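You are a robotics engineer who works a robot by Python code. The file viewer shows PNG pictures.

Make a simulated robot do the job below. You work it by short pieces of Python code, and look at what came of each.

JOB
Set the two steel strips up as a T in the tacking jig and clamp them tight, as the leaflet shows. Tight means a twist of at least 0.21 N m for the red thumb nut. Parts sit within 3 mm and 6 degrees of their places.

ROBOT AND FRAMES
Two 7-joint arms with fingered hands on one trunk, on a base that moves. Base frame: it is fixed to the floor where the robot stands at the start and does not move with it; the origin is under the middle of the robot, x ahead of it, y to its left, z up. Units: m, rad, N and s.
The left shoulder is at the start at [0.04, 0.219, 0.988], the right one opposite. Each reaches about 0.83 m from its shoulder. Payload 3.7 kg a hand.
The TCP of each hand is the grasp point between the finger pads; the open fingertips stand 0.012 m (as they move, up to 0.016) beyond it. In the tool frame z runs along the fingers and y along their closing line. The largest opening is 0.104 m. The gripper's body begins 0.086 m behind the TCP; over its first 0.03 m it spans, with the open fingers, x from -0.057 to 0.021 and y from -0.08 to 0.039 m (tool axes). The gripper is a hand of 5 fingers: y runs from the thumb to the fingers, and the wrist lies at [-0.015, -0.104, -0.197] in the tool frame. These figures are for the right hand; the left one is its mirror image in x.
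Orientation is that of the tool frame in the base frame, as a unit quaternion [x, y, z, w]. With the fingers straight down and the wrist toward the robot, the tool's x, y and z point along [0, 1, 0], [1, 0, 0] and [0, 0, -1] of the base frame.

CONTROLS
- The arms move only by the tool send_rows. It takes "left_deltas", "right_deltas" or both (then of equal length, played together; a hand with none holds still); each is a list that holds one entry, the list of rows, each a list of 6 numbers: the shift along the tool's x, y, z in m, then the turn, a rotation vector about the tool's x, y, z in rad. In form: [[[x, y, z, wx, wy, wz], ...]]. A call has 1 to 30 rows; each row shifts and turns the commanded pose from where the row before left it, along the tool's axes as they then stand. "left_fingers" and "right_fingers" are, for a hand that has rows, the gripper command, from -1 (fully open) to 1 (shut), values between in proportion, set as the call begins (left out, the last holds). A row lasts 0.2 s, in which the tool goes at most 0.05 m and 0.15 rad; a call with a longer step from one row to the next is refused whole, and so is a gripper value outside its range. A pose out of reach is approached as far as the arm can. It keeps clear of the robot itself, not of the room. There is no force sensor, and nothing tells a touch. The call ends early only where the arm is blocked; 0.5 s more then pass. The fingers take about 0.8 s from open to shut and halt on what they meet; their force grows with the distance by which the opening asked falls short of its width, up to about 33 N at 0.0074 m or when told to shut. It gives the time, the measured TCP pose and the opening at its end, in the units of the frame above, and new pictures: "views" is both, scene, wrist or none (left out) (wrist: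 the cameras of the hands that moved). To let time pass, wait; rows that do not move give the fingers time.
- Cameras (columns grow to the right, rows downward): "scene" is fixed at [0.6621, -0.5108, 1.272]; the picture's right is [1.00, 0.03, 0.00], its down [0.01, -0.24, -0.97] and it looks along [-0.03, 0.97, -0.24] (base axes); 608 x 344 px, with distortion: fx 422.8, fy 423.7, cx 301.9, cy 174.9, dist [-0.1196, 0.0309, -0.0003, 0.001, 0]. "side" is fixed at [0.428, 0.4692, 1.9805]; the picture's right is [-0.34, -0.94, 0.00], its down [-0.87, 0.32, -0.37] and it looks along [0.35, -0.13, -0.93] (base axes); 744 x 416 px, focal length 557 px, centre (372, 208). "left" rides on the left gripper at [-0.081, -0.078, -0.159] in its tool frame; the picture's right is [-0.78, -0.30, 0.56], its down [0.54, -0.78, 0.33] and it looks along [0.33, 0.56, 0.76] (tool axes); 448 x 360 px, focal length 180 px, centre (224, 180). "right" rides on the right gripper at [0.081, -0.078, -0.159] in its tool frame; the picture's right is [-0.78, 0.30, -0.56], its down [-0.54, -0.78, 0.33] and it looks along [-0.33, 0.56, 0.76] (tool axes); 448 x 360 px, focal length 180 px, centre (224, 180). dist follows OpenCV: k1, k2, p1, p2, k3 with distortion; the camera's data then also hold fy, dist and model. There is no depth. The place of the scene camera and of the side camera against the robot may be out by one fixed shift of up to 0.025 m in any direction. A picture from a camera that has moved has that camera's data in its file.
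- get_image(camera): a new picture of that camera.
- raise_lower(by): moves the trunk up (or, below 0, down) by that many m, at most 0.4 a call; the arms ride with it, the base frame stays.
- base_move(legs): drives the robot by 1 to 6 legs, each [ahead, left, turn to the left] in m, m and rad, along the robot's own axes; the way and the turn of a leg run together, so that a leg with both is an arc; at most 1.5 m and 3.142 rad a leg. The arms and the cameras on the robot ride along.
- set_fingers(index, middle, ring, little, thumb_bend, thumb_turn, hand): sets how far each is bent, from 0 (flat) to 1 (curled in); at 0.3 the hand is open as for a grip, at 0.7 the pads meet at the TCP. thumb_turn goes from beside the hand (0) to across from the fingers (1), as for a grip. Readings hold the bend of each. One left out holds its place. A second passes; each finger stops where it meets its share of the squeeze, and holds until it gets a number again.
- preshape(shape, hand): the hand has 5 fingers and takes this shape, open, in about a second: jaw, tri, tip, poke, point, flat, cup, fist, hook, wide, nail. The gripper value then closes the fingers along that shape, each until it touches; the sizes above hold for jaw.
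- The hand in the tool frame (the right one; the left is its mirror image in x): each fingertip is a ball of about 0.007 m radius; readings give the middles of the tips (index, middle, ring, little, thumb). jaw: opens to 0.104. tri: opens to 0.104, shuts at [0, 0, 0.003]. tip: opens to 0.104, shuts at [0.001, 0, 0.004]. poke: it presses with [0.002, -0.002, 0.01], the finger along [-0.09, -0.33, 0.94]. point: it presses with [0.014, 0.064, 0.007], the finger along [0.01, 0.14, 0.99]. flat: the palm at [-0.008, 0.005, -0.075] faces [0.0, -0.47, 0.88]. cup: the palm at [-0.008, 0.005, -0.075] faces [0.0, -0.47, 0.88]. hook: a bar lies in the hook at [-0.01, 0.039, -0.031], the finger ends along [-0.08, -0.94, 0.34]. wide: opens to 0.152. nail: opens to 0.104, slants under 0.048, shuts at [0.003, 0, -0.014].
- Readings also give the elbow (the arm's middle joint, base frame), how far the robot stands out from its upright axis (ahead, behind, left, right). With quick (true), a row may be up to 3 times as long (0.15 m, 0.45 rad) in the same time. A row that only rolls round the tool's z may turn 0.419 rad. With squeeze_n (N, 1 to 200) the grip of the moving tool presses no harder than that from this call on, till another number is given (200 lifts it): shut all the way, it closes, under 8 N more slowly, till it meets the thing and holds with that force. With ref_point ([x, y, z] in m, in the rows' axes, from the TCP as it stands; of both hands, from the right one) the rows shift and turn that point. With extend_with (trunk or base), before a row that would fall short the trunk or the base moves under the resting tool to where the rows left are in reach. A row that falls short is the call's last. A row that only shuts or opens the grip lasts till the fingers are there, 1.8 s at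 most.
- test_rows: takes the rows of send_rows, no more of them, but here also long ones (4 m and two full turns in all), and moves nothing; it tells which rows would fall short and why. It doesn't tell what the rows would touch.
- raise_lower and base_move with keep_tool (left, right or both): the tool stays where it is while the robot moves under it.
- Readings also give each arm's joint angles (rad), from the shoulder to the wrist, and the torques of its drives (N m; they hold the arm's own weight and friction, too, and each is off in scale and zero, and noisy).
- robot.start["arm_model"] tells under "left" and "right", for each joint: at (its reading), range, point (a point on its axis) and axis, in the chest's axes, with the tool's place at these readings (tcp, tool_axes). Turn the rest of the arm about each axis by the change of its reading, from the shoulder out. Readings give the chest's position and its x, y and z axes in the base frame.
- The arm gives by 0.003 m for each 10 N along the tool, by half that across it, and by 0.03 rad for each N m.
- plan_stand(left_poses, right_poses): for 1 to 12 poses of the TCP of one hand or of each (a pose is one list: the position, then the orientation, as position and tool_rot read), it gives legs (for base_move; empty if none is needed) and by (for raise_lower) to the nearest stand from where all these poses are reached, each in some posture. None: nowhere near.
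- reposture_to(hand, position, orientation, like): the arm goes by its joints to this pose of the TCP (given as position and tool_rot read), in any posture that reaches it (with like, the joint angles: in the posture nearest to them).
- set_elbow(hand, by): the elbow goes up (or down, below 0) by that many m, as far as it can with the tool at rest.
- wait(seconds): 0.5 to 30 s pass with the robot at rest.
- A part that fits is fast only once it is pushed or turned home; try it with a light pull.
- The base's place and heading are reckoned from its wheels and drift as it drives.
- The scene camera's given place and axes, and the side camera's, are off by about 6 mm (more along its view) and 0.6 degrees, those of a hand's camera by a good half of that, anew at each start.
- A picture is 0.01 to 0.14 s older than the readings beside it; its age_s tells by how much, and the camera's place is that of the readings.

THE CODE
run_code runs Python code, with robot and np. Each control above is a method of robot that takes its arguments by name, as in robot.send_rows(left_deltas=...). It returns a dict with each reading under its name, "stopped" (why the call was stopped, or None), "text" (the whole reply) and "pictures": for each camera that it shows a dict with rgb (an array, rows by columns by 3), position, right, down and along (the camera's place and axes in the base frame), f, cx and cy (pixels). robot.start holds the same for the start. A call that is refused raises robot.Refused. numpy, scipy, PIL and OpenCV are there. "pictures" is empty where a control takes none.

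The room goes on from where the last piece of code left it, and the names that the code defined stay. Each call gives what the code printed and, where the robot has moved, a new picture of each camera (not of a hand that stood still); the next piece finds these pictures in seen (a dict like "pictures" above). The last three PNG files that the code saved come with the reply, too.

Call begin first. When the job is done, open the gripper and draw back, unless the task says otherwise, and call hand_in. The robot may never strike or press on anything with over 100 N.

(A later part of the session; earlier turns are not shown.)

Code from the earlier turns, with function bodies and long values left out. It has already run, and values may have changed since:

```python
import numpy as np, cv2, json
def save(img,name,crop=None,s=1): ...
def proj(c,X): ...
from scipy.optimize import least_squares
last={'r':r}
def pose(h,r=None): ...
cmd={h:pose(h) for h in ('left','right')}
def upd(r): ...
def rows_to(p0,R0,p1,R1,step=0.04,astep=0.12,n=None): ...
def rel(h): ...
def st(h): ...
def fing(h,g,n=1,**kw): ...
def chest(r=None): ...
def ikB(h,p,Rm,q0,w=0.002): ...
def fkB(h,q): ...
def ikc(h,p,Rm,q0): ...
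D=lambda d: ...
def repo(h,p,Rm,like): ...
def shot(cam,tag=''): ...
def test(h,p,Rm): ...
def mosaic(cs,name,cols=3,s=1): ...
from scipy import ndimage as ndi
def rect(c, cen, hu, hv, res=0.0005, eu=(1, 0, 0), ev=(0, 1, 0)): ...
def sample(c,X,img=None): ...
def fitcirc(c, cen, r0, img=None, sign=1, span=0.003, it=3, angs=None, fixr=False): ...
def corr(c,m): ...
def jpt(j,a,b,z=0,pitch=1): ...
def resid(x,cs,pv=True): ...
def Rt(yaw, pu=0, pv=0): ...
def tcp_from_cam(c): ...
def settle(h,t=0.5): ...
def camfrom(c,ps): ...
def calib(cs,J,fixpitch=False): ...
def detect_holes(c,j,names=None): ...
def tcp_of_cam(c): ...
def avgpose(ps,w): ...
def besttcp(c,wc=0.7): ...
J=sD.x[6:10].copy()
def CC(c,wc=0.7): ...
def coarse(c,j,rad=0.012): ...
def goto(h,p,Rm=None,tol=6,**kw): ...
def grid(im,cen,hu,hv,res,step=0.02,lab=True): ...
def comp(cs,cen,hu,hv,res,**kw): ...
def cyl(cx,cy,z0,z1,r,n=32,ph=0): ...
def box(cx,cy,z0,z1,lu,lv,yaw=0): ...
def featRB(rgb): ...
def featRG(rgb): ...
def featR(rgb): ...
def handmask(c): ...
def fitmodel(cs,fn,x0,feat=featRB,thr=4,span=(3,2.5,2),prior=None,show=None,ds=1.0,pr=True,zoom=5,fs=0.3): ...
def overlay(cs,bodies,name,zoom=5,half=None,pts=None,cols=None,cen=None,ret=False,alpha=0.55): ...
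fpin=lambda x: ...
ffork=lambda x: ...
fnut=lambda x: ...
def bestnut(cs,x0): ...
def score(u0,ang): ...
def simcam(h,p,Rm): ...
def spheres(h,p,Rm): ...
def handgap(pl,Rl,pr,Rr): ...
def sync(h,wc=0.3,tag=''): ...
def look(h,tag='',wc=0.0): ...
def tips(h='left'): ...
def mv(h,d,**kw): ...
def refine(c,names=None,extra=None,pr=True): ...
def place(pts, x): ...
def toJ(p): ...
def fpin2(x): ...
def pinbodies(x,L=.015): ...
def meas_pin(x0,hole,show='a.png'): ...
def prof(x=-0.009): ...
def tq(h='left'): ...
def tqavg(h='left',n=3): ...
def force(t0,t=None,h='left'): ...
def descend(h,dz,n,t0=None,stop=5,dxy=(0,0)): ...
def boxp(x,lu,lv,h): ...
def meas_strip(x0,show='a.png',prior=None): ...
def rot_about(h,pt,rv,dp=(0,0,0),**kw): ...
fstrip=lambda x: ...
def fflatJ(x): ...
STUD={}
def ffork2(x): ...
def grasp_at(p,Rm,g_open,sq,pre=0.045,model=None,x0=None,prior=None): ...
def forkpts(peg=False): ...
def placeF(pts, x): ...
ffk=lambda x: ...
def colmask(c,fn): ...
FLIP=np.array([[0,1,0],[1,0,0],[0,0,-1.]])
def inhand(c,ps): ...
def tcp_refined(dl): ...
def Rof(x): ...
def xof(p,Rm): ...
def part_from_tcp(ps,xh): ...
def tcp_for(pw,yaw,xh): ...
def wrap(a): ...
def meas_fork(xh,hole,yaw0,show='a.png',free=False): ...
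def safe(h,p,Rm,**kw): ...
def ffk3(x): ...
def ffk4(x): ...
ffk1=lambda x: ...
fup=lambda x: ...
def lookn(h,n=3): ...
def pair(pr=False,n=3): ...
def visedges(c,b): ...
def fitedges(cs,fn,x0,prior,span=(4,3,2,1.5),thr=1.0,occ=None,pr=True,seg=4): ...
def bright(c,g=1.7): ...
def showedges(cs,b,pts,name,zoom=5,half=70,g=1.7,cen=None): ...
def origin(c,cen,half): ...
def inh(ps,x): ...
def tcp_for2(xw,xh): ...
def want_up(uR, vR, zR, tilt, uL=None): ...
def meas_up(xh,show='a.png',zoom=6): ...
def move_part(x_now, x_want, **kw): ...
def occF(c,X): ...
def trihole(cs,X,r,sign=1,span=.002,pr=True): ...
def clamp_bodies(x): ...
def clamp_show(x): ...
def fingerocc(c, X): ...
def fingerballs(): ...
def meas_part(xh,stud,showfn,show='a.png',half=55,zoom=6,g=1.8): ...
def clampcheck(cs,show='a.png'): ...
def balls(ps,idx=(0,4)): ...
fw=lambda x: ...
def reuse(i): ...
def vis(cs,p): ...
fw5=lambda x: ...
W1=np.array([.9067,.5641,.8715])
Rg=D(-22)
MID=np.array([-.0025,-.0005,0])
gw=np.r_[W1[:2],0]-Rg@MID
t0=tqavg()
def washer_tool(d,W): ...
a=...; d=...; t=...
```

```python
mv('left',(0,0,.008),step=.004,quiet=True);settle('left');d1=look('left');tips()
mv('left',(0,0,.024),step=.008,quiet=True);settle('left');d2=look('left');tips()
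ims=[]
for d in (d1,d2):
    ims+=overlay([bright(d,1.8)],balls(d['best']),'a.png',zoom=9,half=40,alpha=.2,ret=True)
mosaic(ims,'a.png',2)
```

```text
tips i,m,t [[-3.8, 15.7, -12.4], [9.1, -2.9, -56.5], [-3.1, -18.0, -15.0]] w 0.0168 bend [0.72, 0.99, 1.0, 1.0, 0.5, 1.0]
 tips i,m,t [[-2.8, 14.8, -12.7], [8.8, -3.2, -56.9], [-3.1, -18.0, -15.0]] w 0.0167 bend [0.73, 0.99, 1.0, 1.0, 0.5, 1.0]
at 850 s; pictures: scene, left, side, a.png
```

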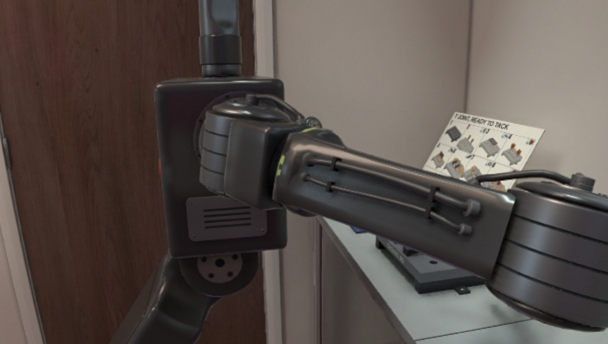

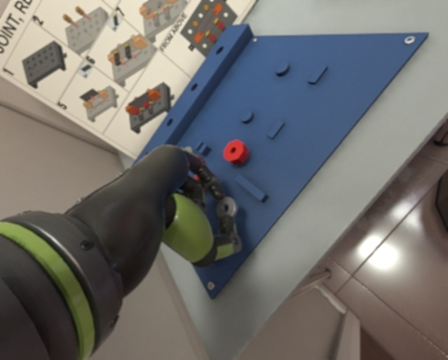

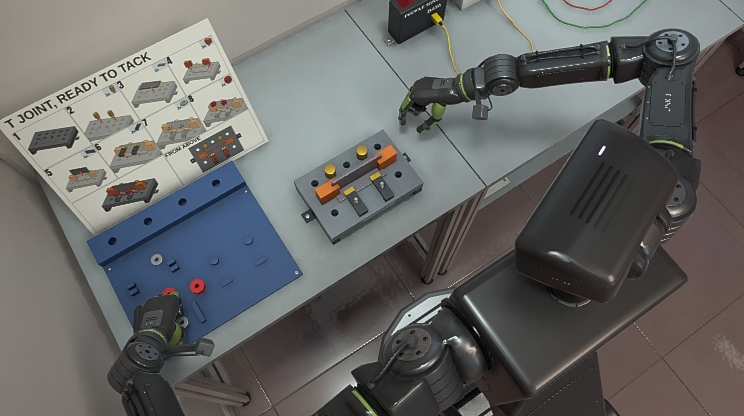

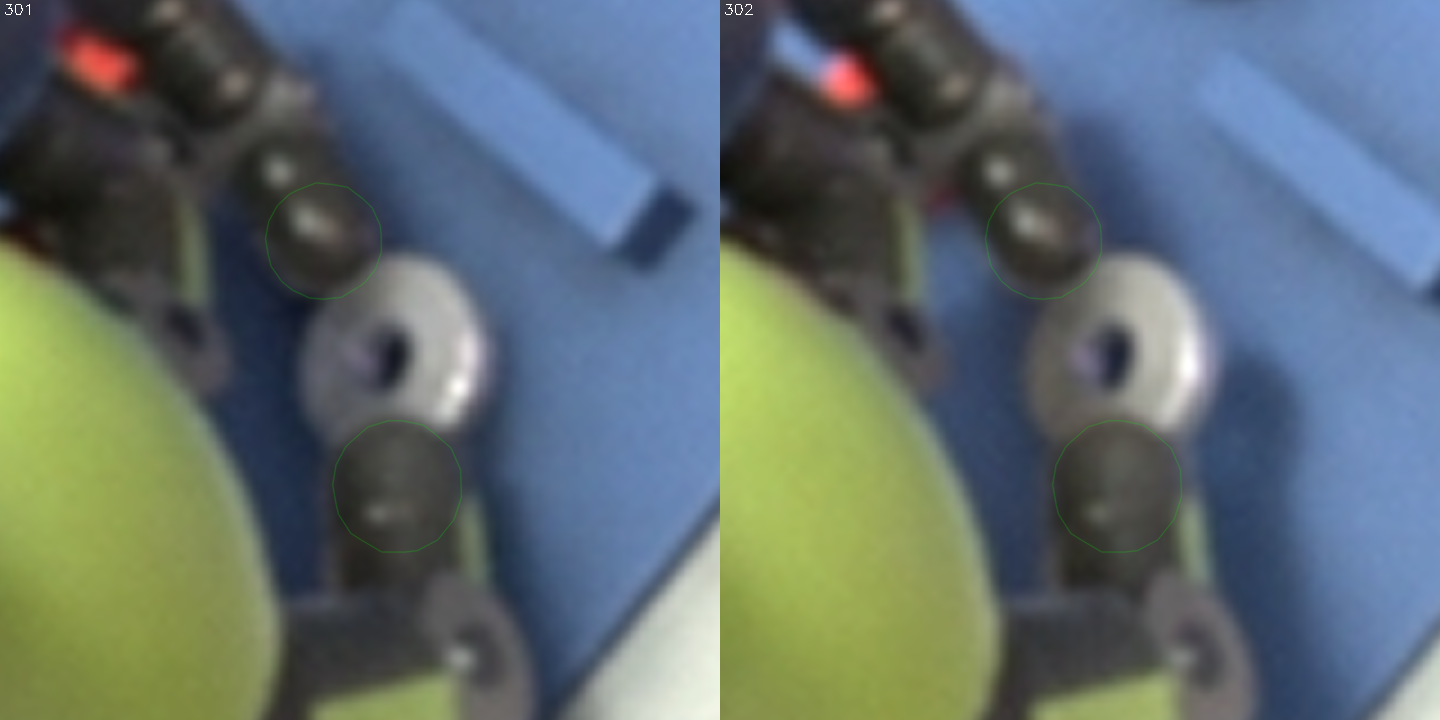

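```python
mv('left',(0.02,-.02,.04),step=.012,quiet=True)
safe('left',[.93,.30,.985],D(-22),step=.02,quiet=True)
safe('left',jpt(J,-.04,.01,.08),D(-22),step=.02,quiet=True)
safe('left',jpt(J,-.04,.01,.062),D(-22),step=.008,quiet=True)
P1=pair();tips()
safe('left',jpt(J,-.048,.01,.055),D(-65),step=.008,astep=.08,quiet=True)
P2=pair();tips()
ims=[]
for dl,dr,ps in (P1,P2):
    ims+=overlay([bright(dl,1.6),bright(dr,1.6)],balls(ps),'a.png',zoom=8,half=42,alpha=.2,ret=True)
mosaic(ims,'a.png',2)
```

```text
tips i,m,t [[-3.3, 14.8, -12.2], [8.8, -3.2, -56.9], [-3.1, -17.1, -13.7]] w 0.0154 bend [0.73, 1.0, 1.0, 1.0, 0.5, 1.0]
 tips i,m,t [[-3.3, 14.8, -12.2], [8.8, -3.2, -56.9], [-3.1, -17.1, -13.7]] w 0.0154 bend [0.73, 1.0, 1.0, 1.0, 0.5, 1.0]
at 862 s; pictures: scene, left, side, a.png
```

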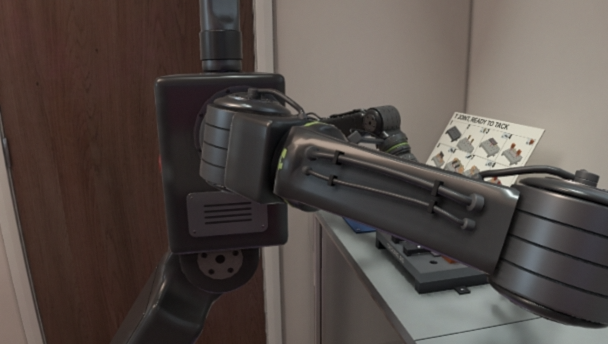

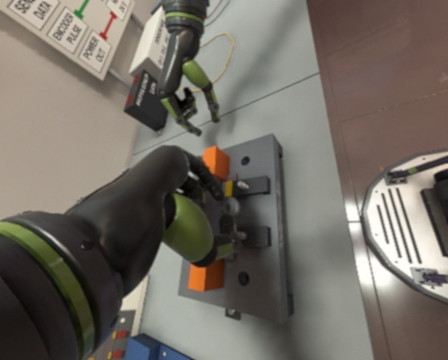

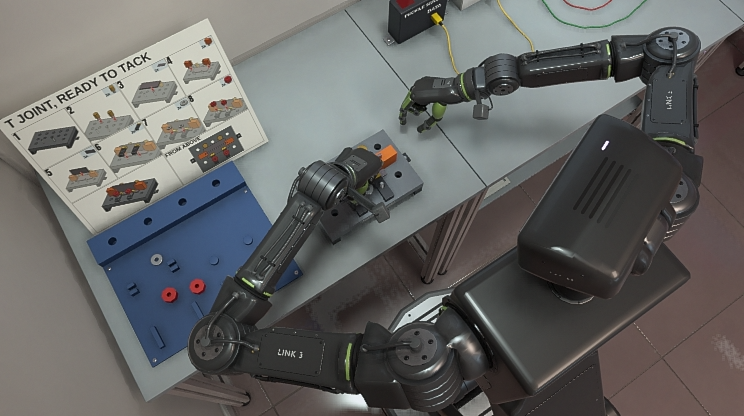

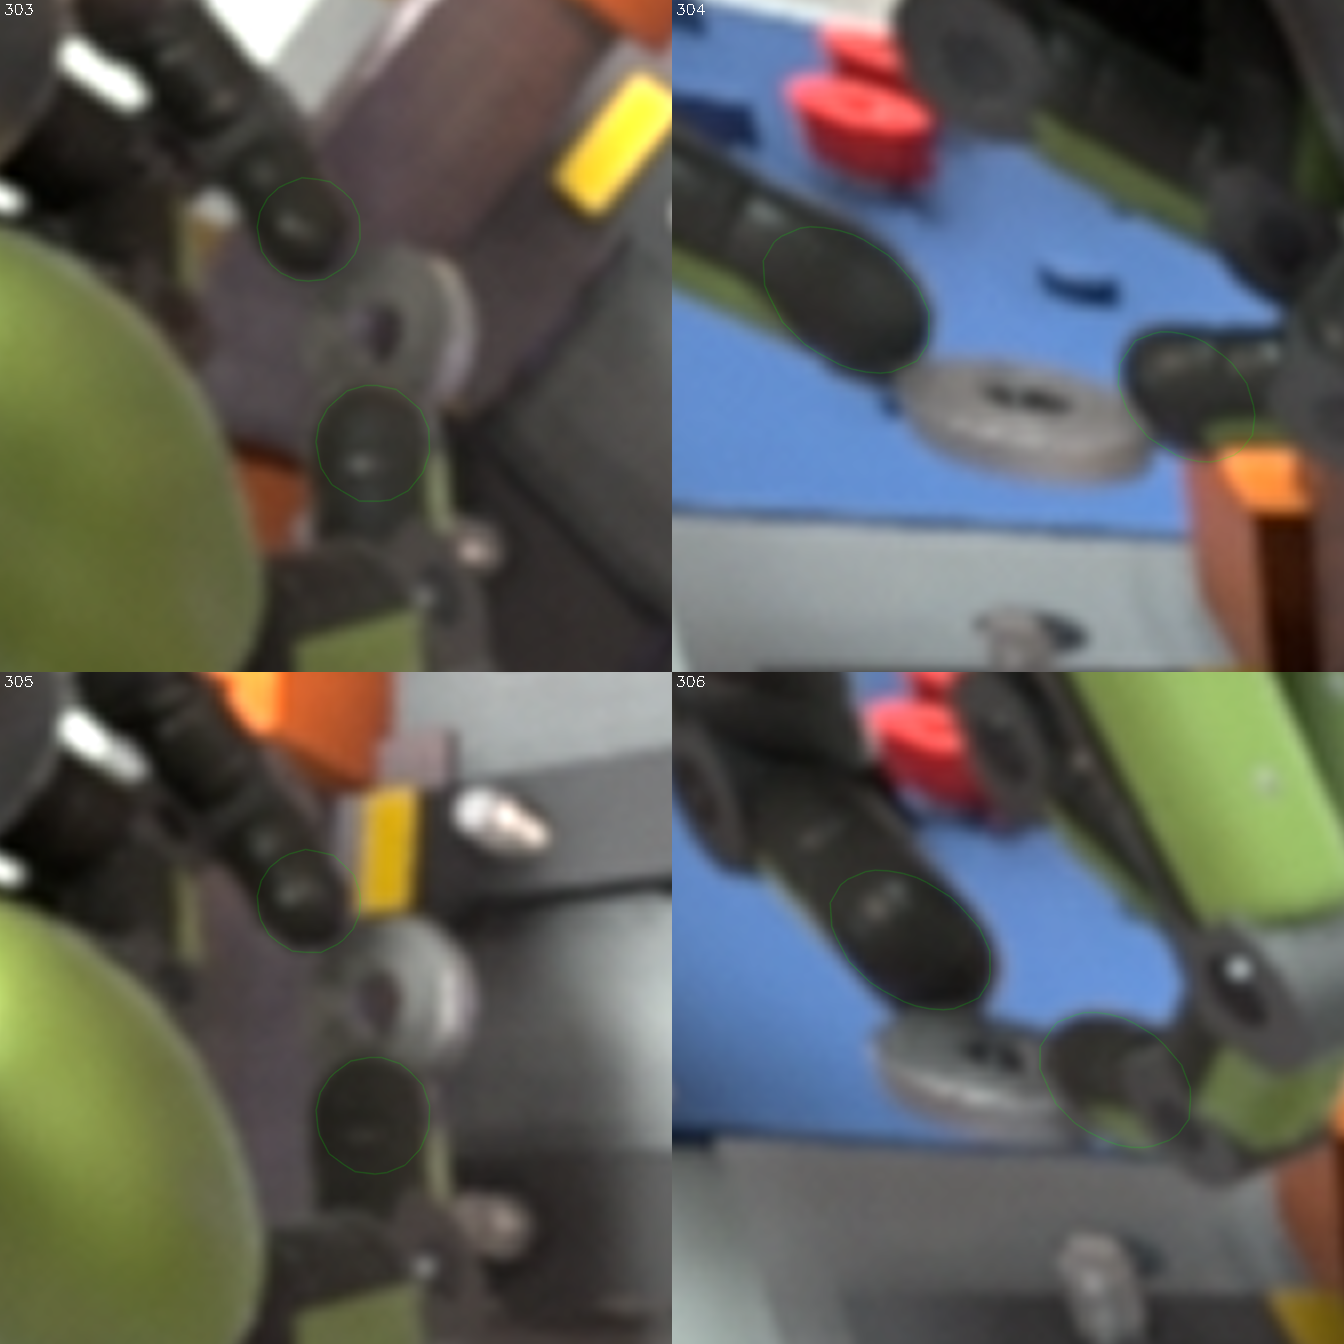

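```python
def ringfit(cs,x0,prior,ro=.0122,ri=.0045,th=.003,span=(2.5,2,1.5),thr=1.0,occ=None,pr=True):
    # x: top centre xyz, tilt about u, tilt about v
    x=np.array(x0,float);IM=[np.sqrt(c.get('rgbf',c['rgb']).astype(np.float32))*16 for c in cs]
    ang=np.arange(40)*2*np.pi/40
    def P(x,r,z,a): return placeF(np.c_[r*np.cos(a),r*np.sin(a),np.zeros(len(a))+z],np.r_[x[:5],0])
    for sp in span:
        G=[]
        for ci,c in enumerate(cs):
            v=c['position']-x[:3];az=np.arctan2(v[1],v[0]);near=np.cos(ang-az)
            for r,z,a in ((ro,0,ang[near<0]),(ro,-th,ang[near>0]),(ri,0,ang[near>.2][::2])):
                X=P(x,r,z,a);p=proj(c,X);e=proj(c,P(x,r,z,a+.01))-p;e/=np.linalg.norm(e,axis=1)[:,None];N=np.c_[e[:,1],-e[:,0]];o=[]
                for k in range(len(a)):
                    if occ is not None and occ(c,X[k]): continue
                    t=np.arange(-sp-1,sp+1.01,.2);S_=p[k]+t[:,None]*N[k]
                    vv=np.stack([ndi.map_coordinates(IM[ci][...,ch],[S_[:,1],S_[:,0]],order=3,prefilter=False,mode='nearest') for ch in range(3)],1)
                    g=np.linalg.norm(np.gradient(vv,axis=0)*5,axis=1)
                    pk=[i for i in range(2,len(t)-2) if g[i]>=g[i-1] and g[i]>g[i+1] and g[i]>thr and abs(t[i])<sp]
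                    if not pk: continue
                    i=max(pk,key=lambda i:g[i]**.5*np.exp(-.5*(t[i]/(.7*sp))**2))
                    o.append((a[k],*(p[k]+t[i]*N[k]),*N[k],min(1,g[i]/10)**.5))
                if o: G.append((ci,r,z,np.array(o)))
        def f(x): return np.concatenate([((proj(cs[ci],P(x,r,z,o[:,0]))-o[:,1:3])*o[:,3:5]).sum(1)*o[:,5] for ci,r,z,o in G]+[(x-np.array(x0))/np.array(prior)*.3])
        s_=least_squares(f,x,loss='cauchy',f_scale=.4,x_scale=1e-3);x=s_.x
    if pr: print('ring',np.round(x[:3]*1000,1),np.round(np.degrees(x[3:]),1),'med',round(float(np.median(np.abs(s_.fun))),2))
    return x,[np.vstack([o[:,1:3] for ci,r,z,o in G if ci==i] or [np.zeros((0,2))]) for i in range(len(cs))]
def wshow(x):
    x=np.r_[x[:5],0];return [placeF(cyl(0,0,-.003,0,.0122),x),placeF(cyl(0,0,0,0,.0045),x)]
def nailballs():
    t=np.array(last['r']['left_fingertips']);B=[]
    for s in np.linspace(0,1,4): B+=[(FLIP@(t[0]+s*np.array([0,.016,-.001])),.0068),(FLIP@(t[4]+s*np.array([0,-.02,-.003])),.0078)]
    return B
FT=nailballs()
IH=[inhand(c,ps) for dl,dr,ps in (P1,P2) for c in (dl,dr)]
xw,pts=ringfit(IH,[-.0016,-.003,.0085,0,0],[.003,.003,.003,.2,.2],span=(3,2.5,2,1.5),occ=fingerocc)
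overlay([bright(c,1.6) for c in IH],wshow(xw),'a.png',zoom=12,half=26,alpha=.4,cols=2,pts=pts)
```

```text
ring [-1.3 -5.4  8.4] [-5.4 -1.7] med 0.33
at 862 s; pictures: a.png
```

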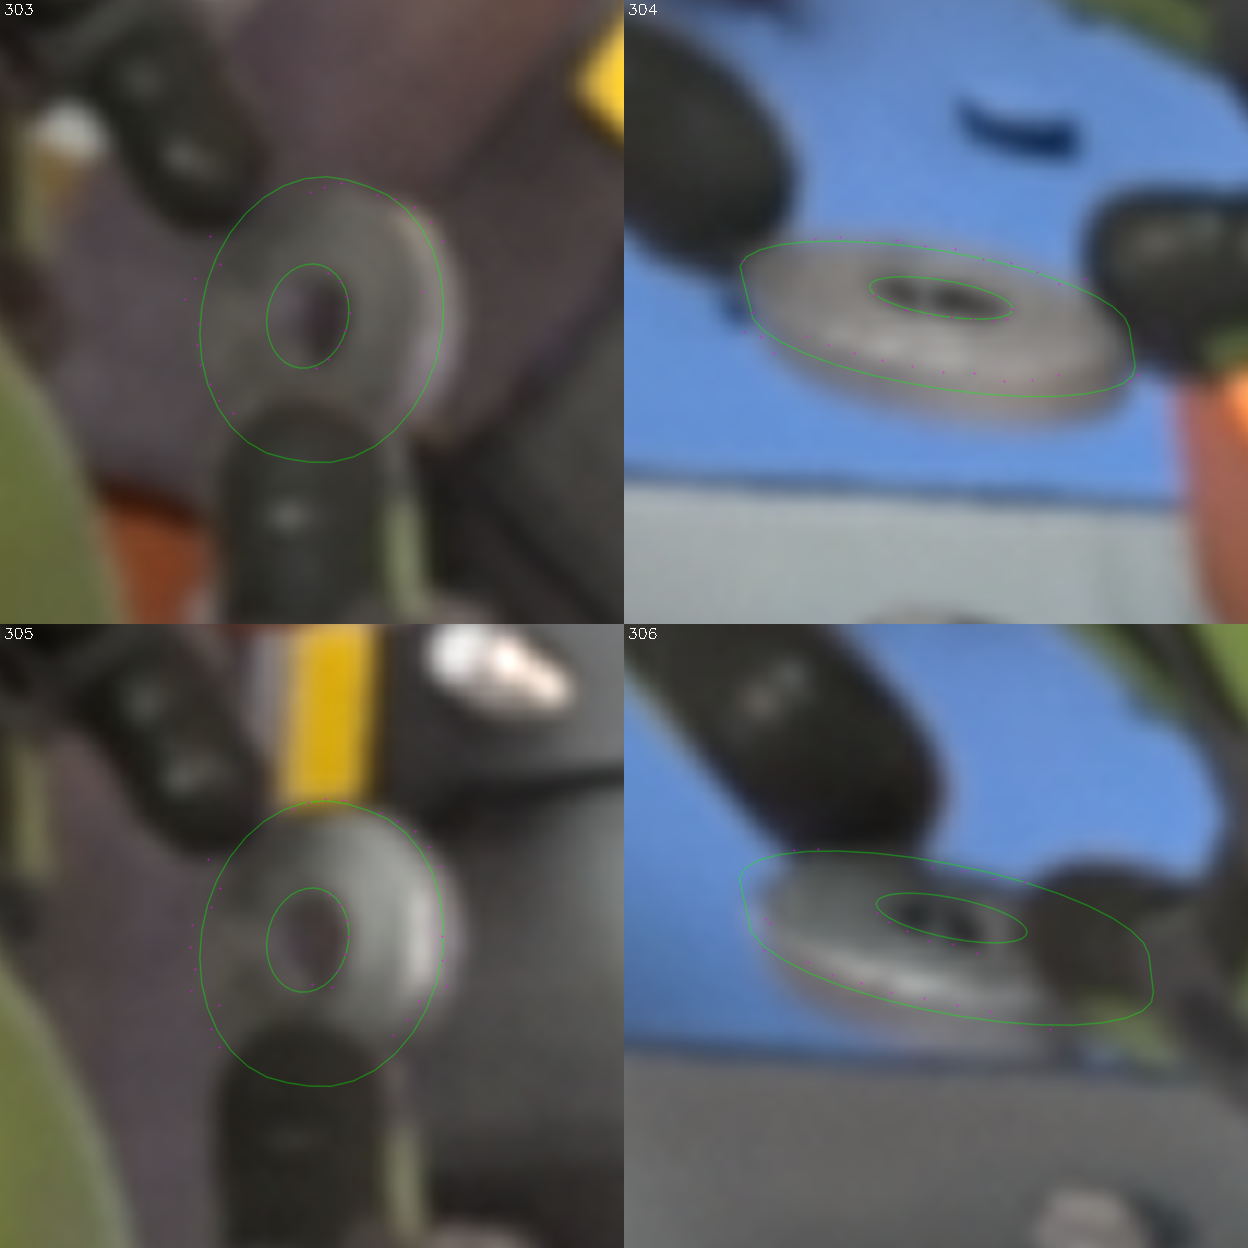

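```python
for th in (.004,.0045,.005):
    xw_,pts=ringfit(IH,[-.0013,-.0054,.0078,0,0],[.003,.003,.003,.2,.2],ro=.0116,th=th,span=(2.5,2,1.5),occ=fingerocc)
    if th==.0045: xw=xw_;pts_=pts
def wshow(x):
    x=np.r_[x[:5],0];return [placeF(cyl(0,0,-.0045,0,.0116),x),placeF(cyl(0,0,0,0,.0045),x)]
overlay([bright(c,1.6) for c in IH],wshow(xw),'a.png',zoom=12,half=26,alpha=.4,cols=2,pts=pts_)
```

```text
ring [-1. -6.  8.] [ 0.  -1.4] med 0.41
ring [-1.2 -6.   8.3] [-1.8 -0.8] med 0.34
ring [-1.3 -6.   8.5] [-3.4 -0.8] med 0.28
at 862 s; pictures: a.png
```

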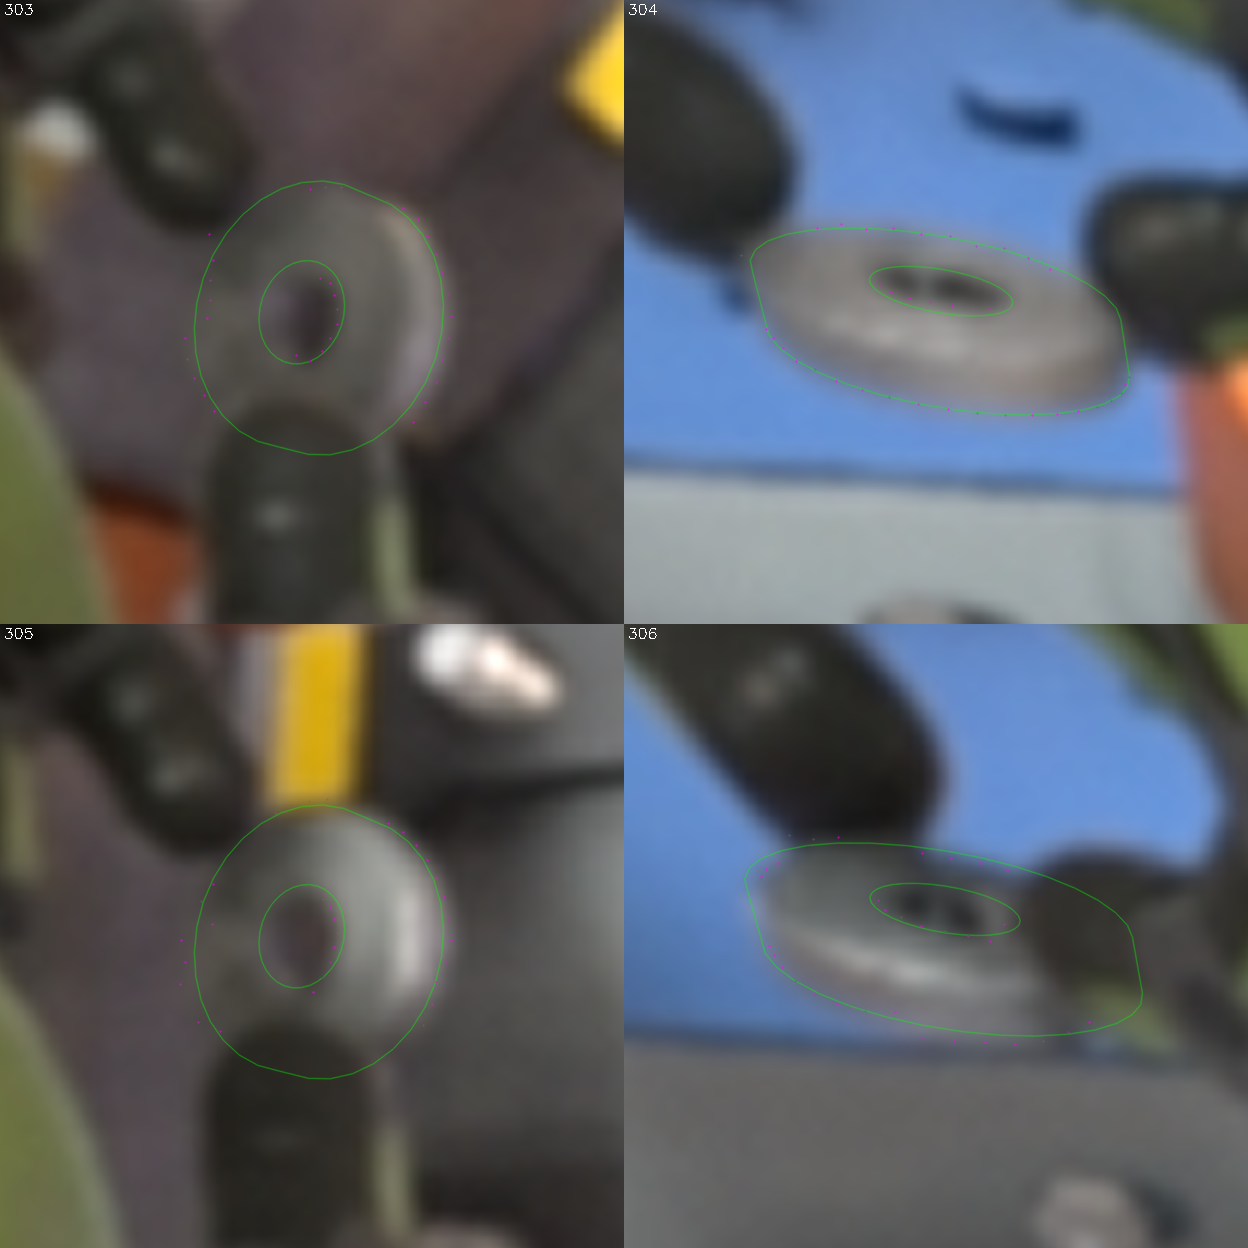

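```python
def tcp_w(pw,Rm,xw): return np.array(pw)-(Rm@FLIP)@xw[:3]
Rw=Rt(-108,0,-4)
safe('left',tcp_w(STUD['L']+[0,0,.03],Rw,xw),Rw,step=.01,astep=.1,quiet=True)
goto('left',tcp_w(STUD['L']+[0,0,.011],Rw,xw),Rw,step=.005,quiet=True)
def wmeas(stud,show='a.png'):
    global xw,FT
    dl,dr,ps=pair(n=2);FT=nailballs();I=[inhand(dl,ps),inhand(dr,ps)]
    xn,pts=ringfit(I,xw,[.001,.001,.0007,.03,.03],ro=.0117,th=.005,span=(2,1.5),occ=fingerocc)
    for nm,x in (('old',xw),('new',xn)):
        p=part_from_tcp(ps,np.r_[x,0]);print(nm,np.round((toJ(p[:3])-toJ(STUD[stud])*[1,1,0])*1000,1))
    tips()
    if show: overlay([bright(dl,1.8),bright(dr,1.8)],[placeF(b,p) for b in wshow(np.zeros(5))]+[cyl(*STUD[stud][:2],STUD[stud][2],STUD[stud][2],.003)],show,zoom=12,half=30,alpha=.35)
    return xn,p,ps
xn,p,ps=wmeas('L')
```

```text
ring [-1.8 -5.9  8.4] [-5.5 -4.2] med 0.23
old [-1.5  0.4 39.9]
new [-1.1  1.  40.1]
 tips i,m,t [[-3.3, 14.8, -12.2], [8.8, -3.2, -56.9], [-3.1, -17.1, -13.7]] w 0.0154 bend [0.73, 1.0, 1.0, 1.0, 0.5, 1.0]
at 865 s; pictures: scene, left, side, a.png
```

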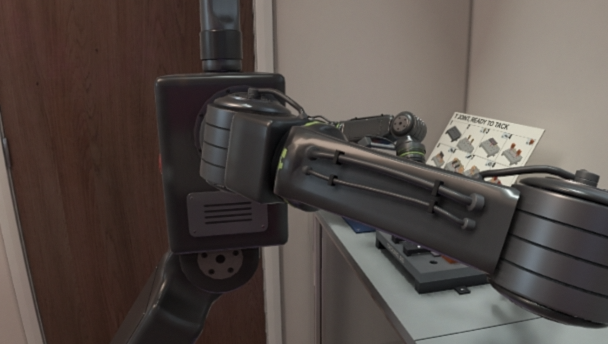

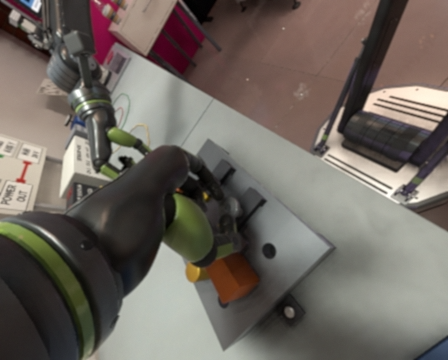

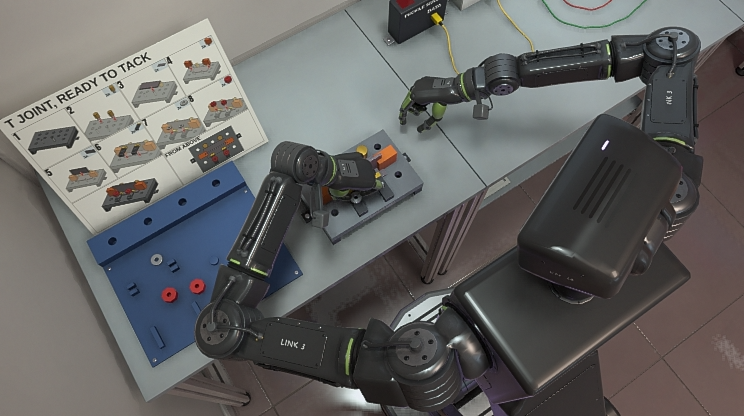

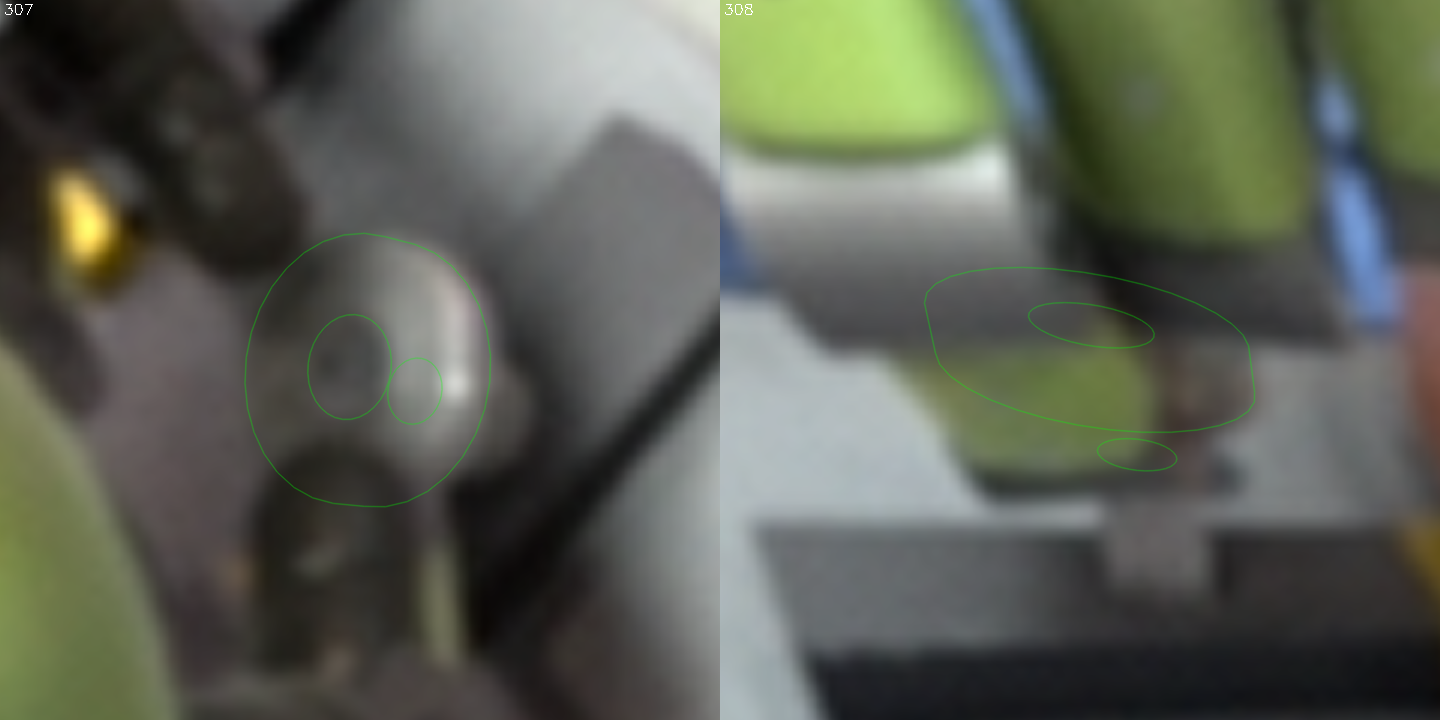

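```python
mv('left',(.001,-.0006,-.005),step=.002,quiet=True)
xn,p,ps=wmeas('L')
```

```text
ring [-1.5 -5.4  7.8] [-5.9 -3.6] med 0.22
old [-0.1 -0.5 36.2]
new [ 0.7 -0.3 35.8]
 tips i,m,t [[-3.3, 14.8, -12.2], [8.8, -3.2, -56.9], [-3.1, -17.1, -13.7]] w 0.0154 bend [0.73, 1.0, 1.0, 1.0, 0.5, 1.0]
at 867 s; pictures: scene, left, side, a.png
```

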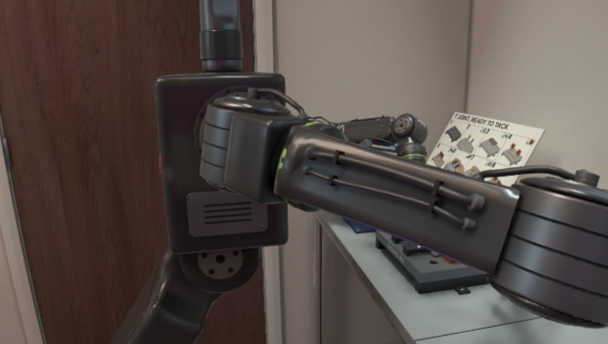

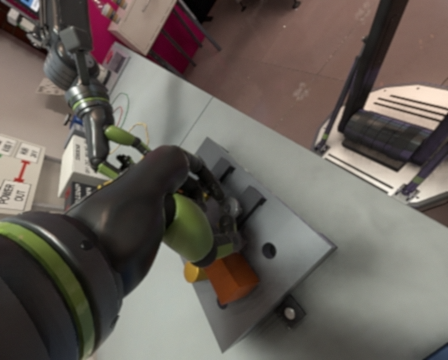

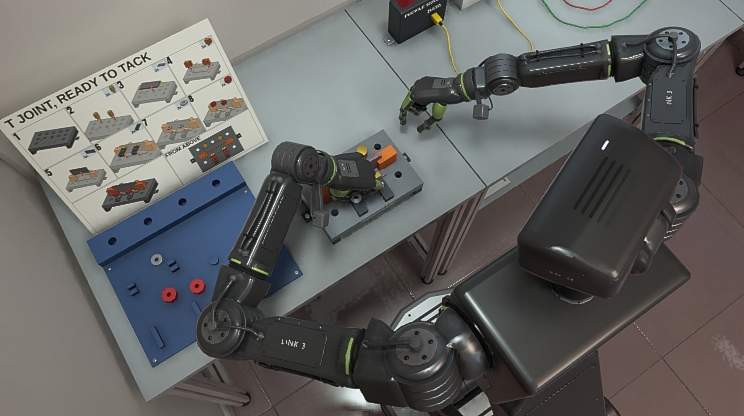

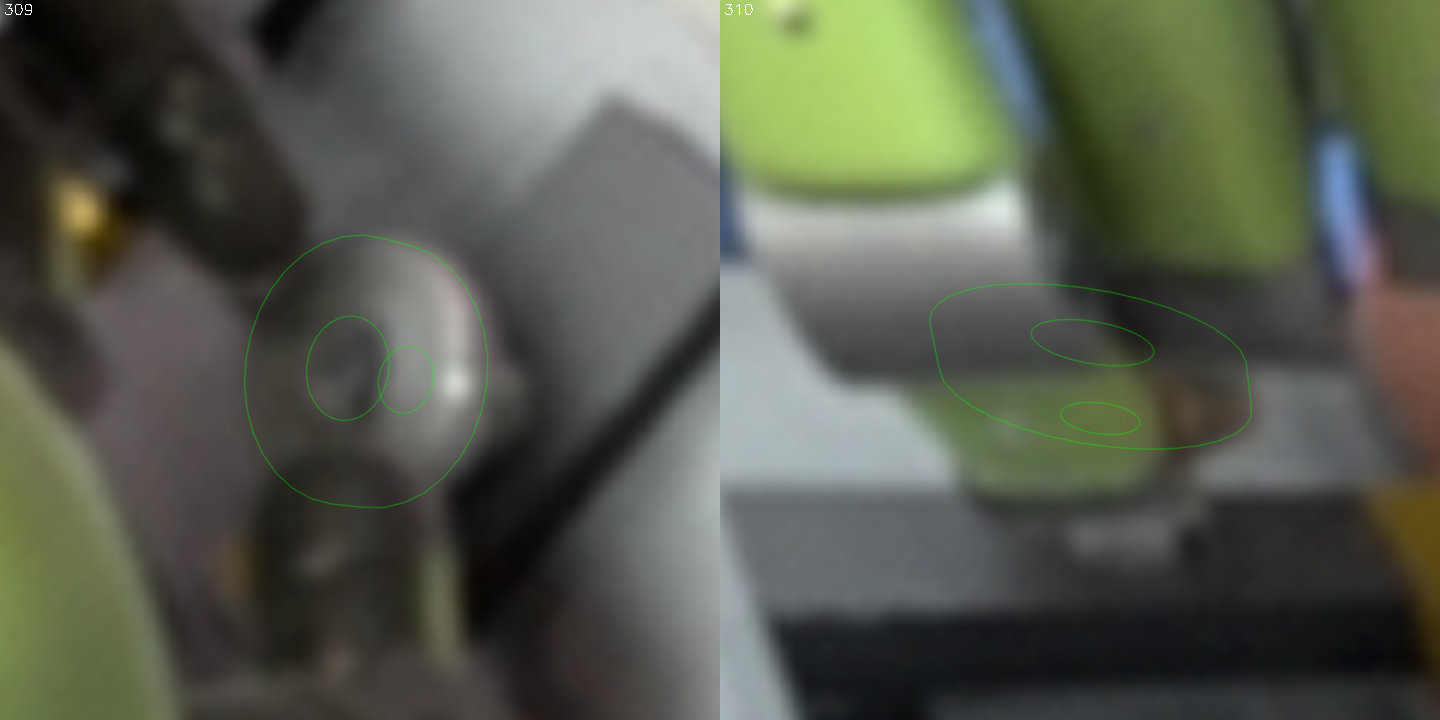

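```python
mv('left',(-.0005,0.0003,-.001),step=.002,quiet=True)
t0=tqavg(n=2)
hit=descend('left',.0015,4,t0,stop=2.0)
xn,p,ps=wmeas('L')
```

```text
cmd z 0.9282 meas z 0.9290 err [-3.   0.4  0.8] F [-0.4  0.7  1.4]
  cmd z 0.9267 meas z 0.9272 err [-1.8 -0.7  0.5] F [-0.3  0.5  0.9]
  cmd z 0.9252 meas z 0.9260 err [-2.4 -0.7  0.8] F [-0.   0.6  1.3]
  cmd z 0.9237 meas z 0.9248 err [-2.9  0.2  1.1] F [-0.1  0.5  0.7]
ring [-1.5 -5.3  7.4] [-3.3 -0.3] med 0.26
old [-1.1 -0.4 28.1]
new [-0.2 -0.3 27.3]
 tips i,m,t [[-3.3, 14.8, -12.2], [9.4, -2.4, -53.2], [-2.8, -18.2, -14.6]] w 0.0158 bend [0.73, 0.98, 0.99, 1.0, 0.5, 1.0]
at 871 s; pictures: scene, left, side, a.png
```

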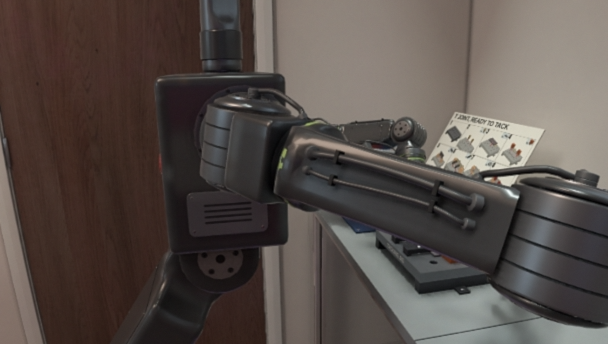

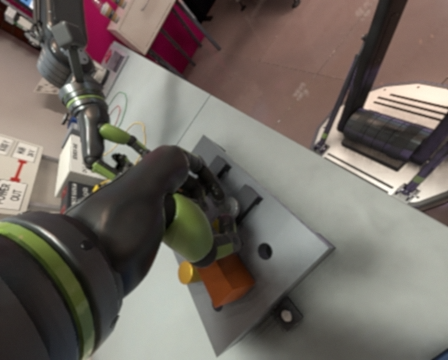

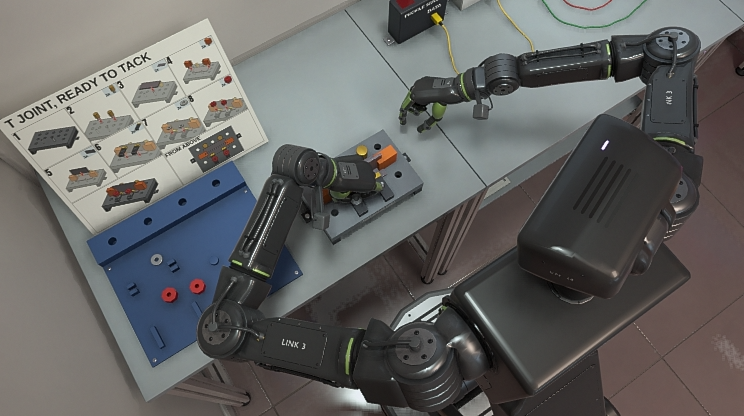

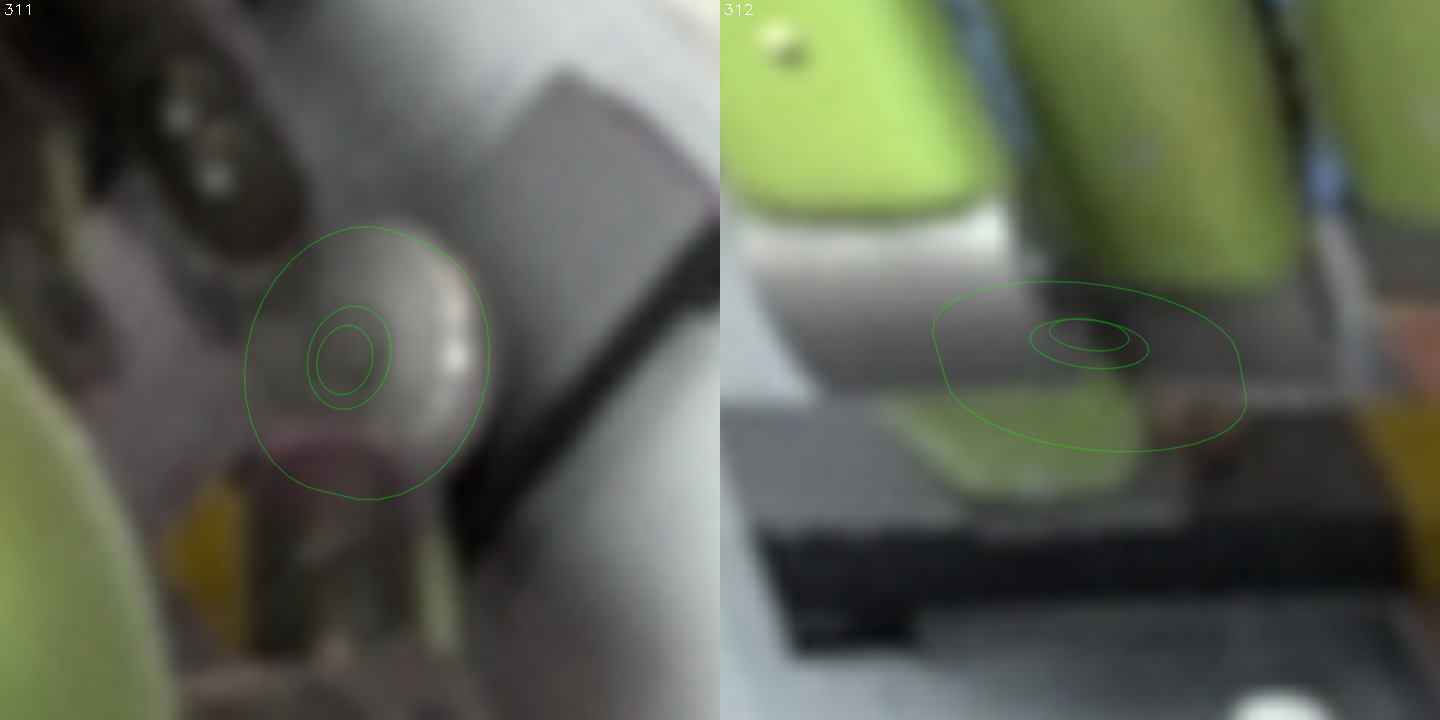

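```python
hit=descend('left',.0015,2,t0,stop=2.5)
xn,p,ps=wmeas('L')
dr=look('right');im=bright(dr,1.6)['rgb'];save(cv2.resize(im[0:200,40:280],None,fx=5,fy=5,interpolation=cv2.INTER_CUBIC),'b.png')
```

```text
cmd z 0.9222 meas z 0.9228 err [-2.  -0.2  0.6] F [-0.2  0.7  1.4]
  cmd z 0.9207 meas z 0.9220 err [-2.3 -0.8  1.3] F [-0.1  0.7  1.3]
ring [-1.4 -5.6  8.1] [-0.4 -0.2] med 0.4
old [-0.7 -0.5 24.9]
new [-0.1 -0.4 24.8]
 tips i,m,t [[-3.3, 14.8, -12.2], [9.4, -2.4, -53.2], [-2.8, -18.2, -14.6]] w 0.0158 bend [0.73, 0.98, 0.99, 1.0, 0.5, 1.0]
at 872 s; pictures: scene, side, a.png, b.png
```

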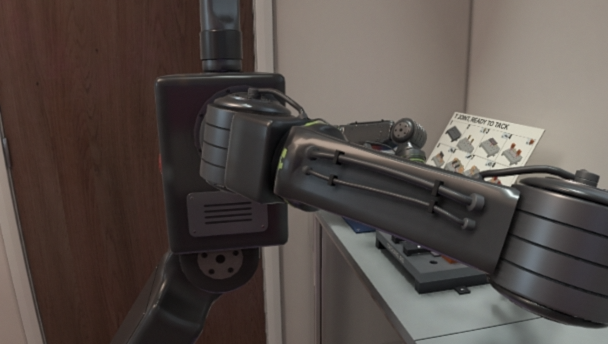

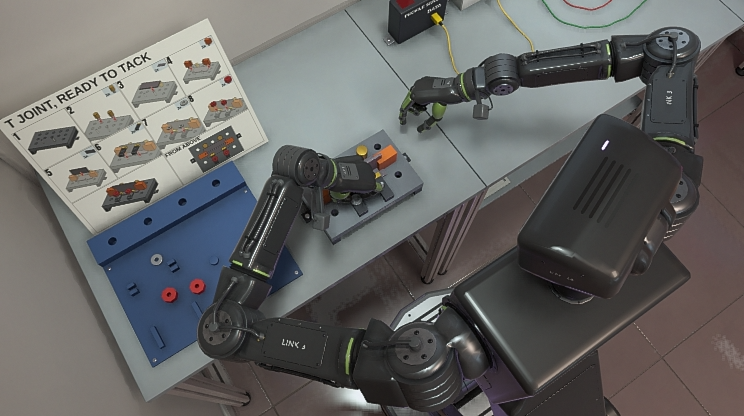

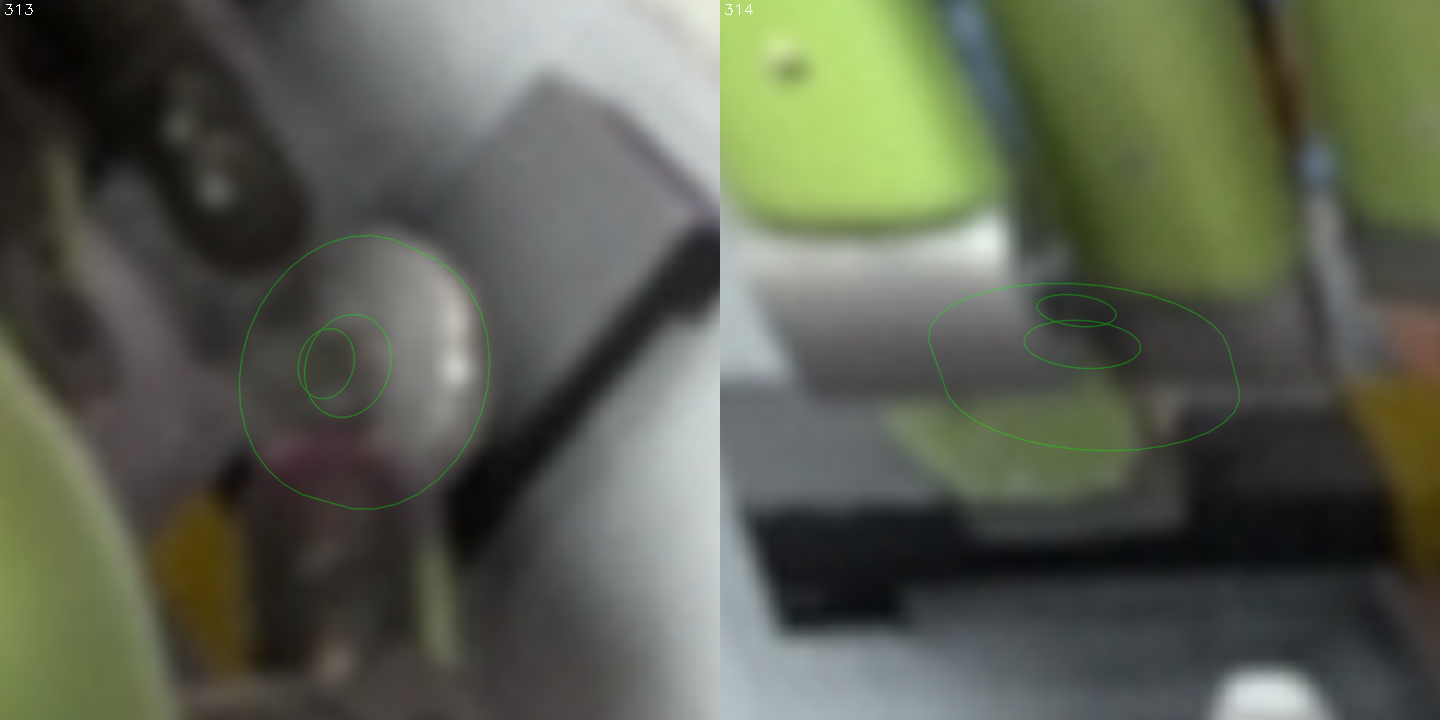

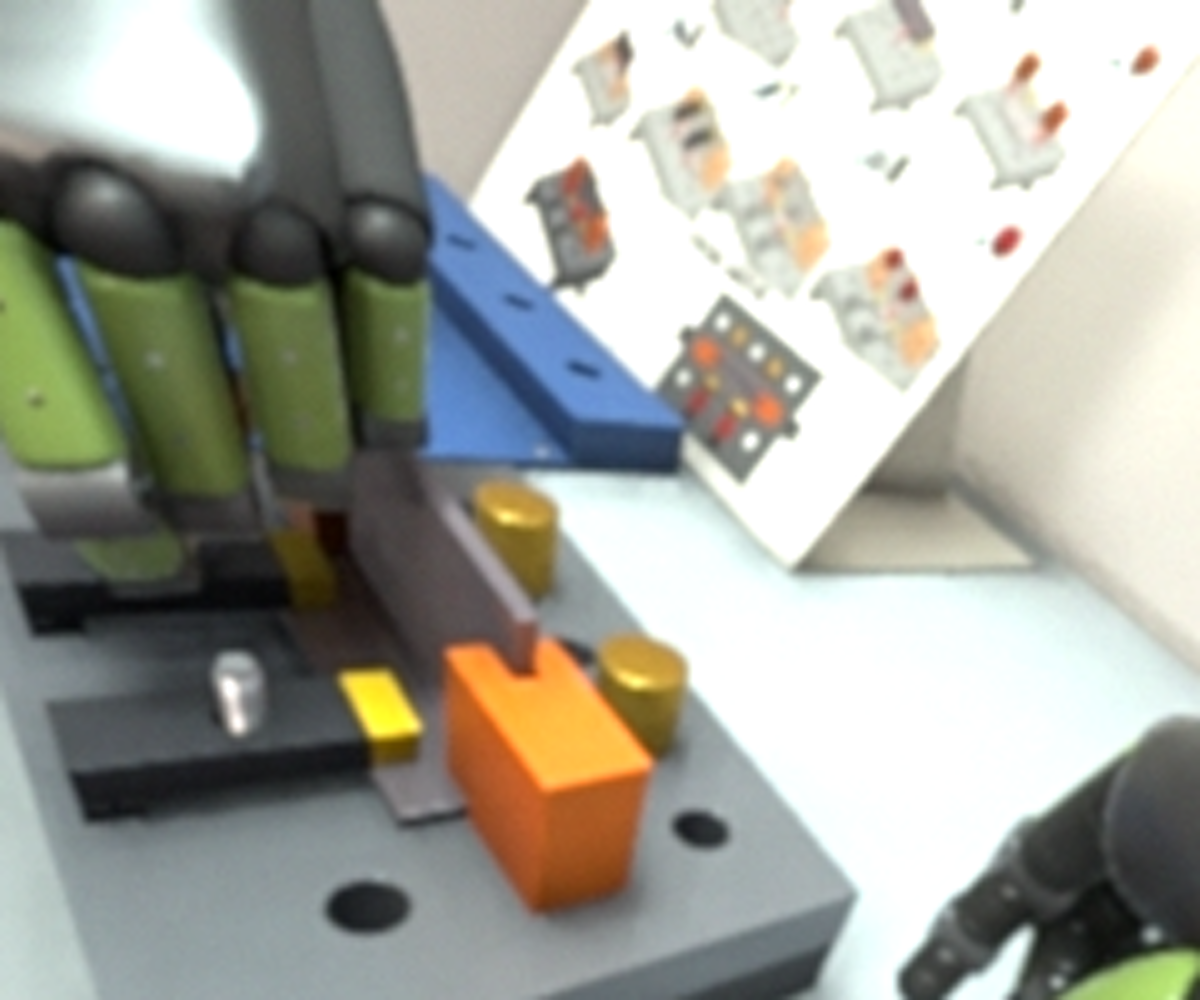

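```python
fing('left',0.4,n=5);tips();print(force(t0))
mv('left',(0,0,.02),step=.004,quiet=True); mv('left',(0,0,.03),step=.01,quiet=True)
goto('left',jpt(J,-.02,.0,.10),Rt(-90,0,-6),quiet=True)
dl,dr,ps=pair()
clampcheck([dl,dr],show=None)
overlay([bright(dl,1.6),bright(dr,1.6)],[placeF(b,np.r_[STUD['L'][:2],J[2]+.019,0,0,0]) for b in wshow(np.zeros(5))],'a.png',zoom=10,half=35,alpha=.3)
```

```text
tips i,m,t [[-2.1, 23.1, -14.1], [9.7, -4.4, -47.1], [-1.9, -24.4, -15.2]] w 0.0318 bend [0.7, 0.93, 0.95, 0.96, 0.5, 1.0]
[0.2029 0.0055 0.8456]
L [-47.6  31.1  15.3] [ 2.2 -1.2 -0.4]
R [-49.5 -32.8  14.7] [ 1.4 -0.8 -1.3]
at 878 s; pictures: scene, left, side, a.png
```

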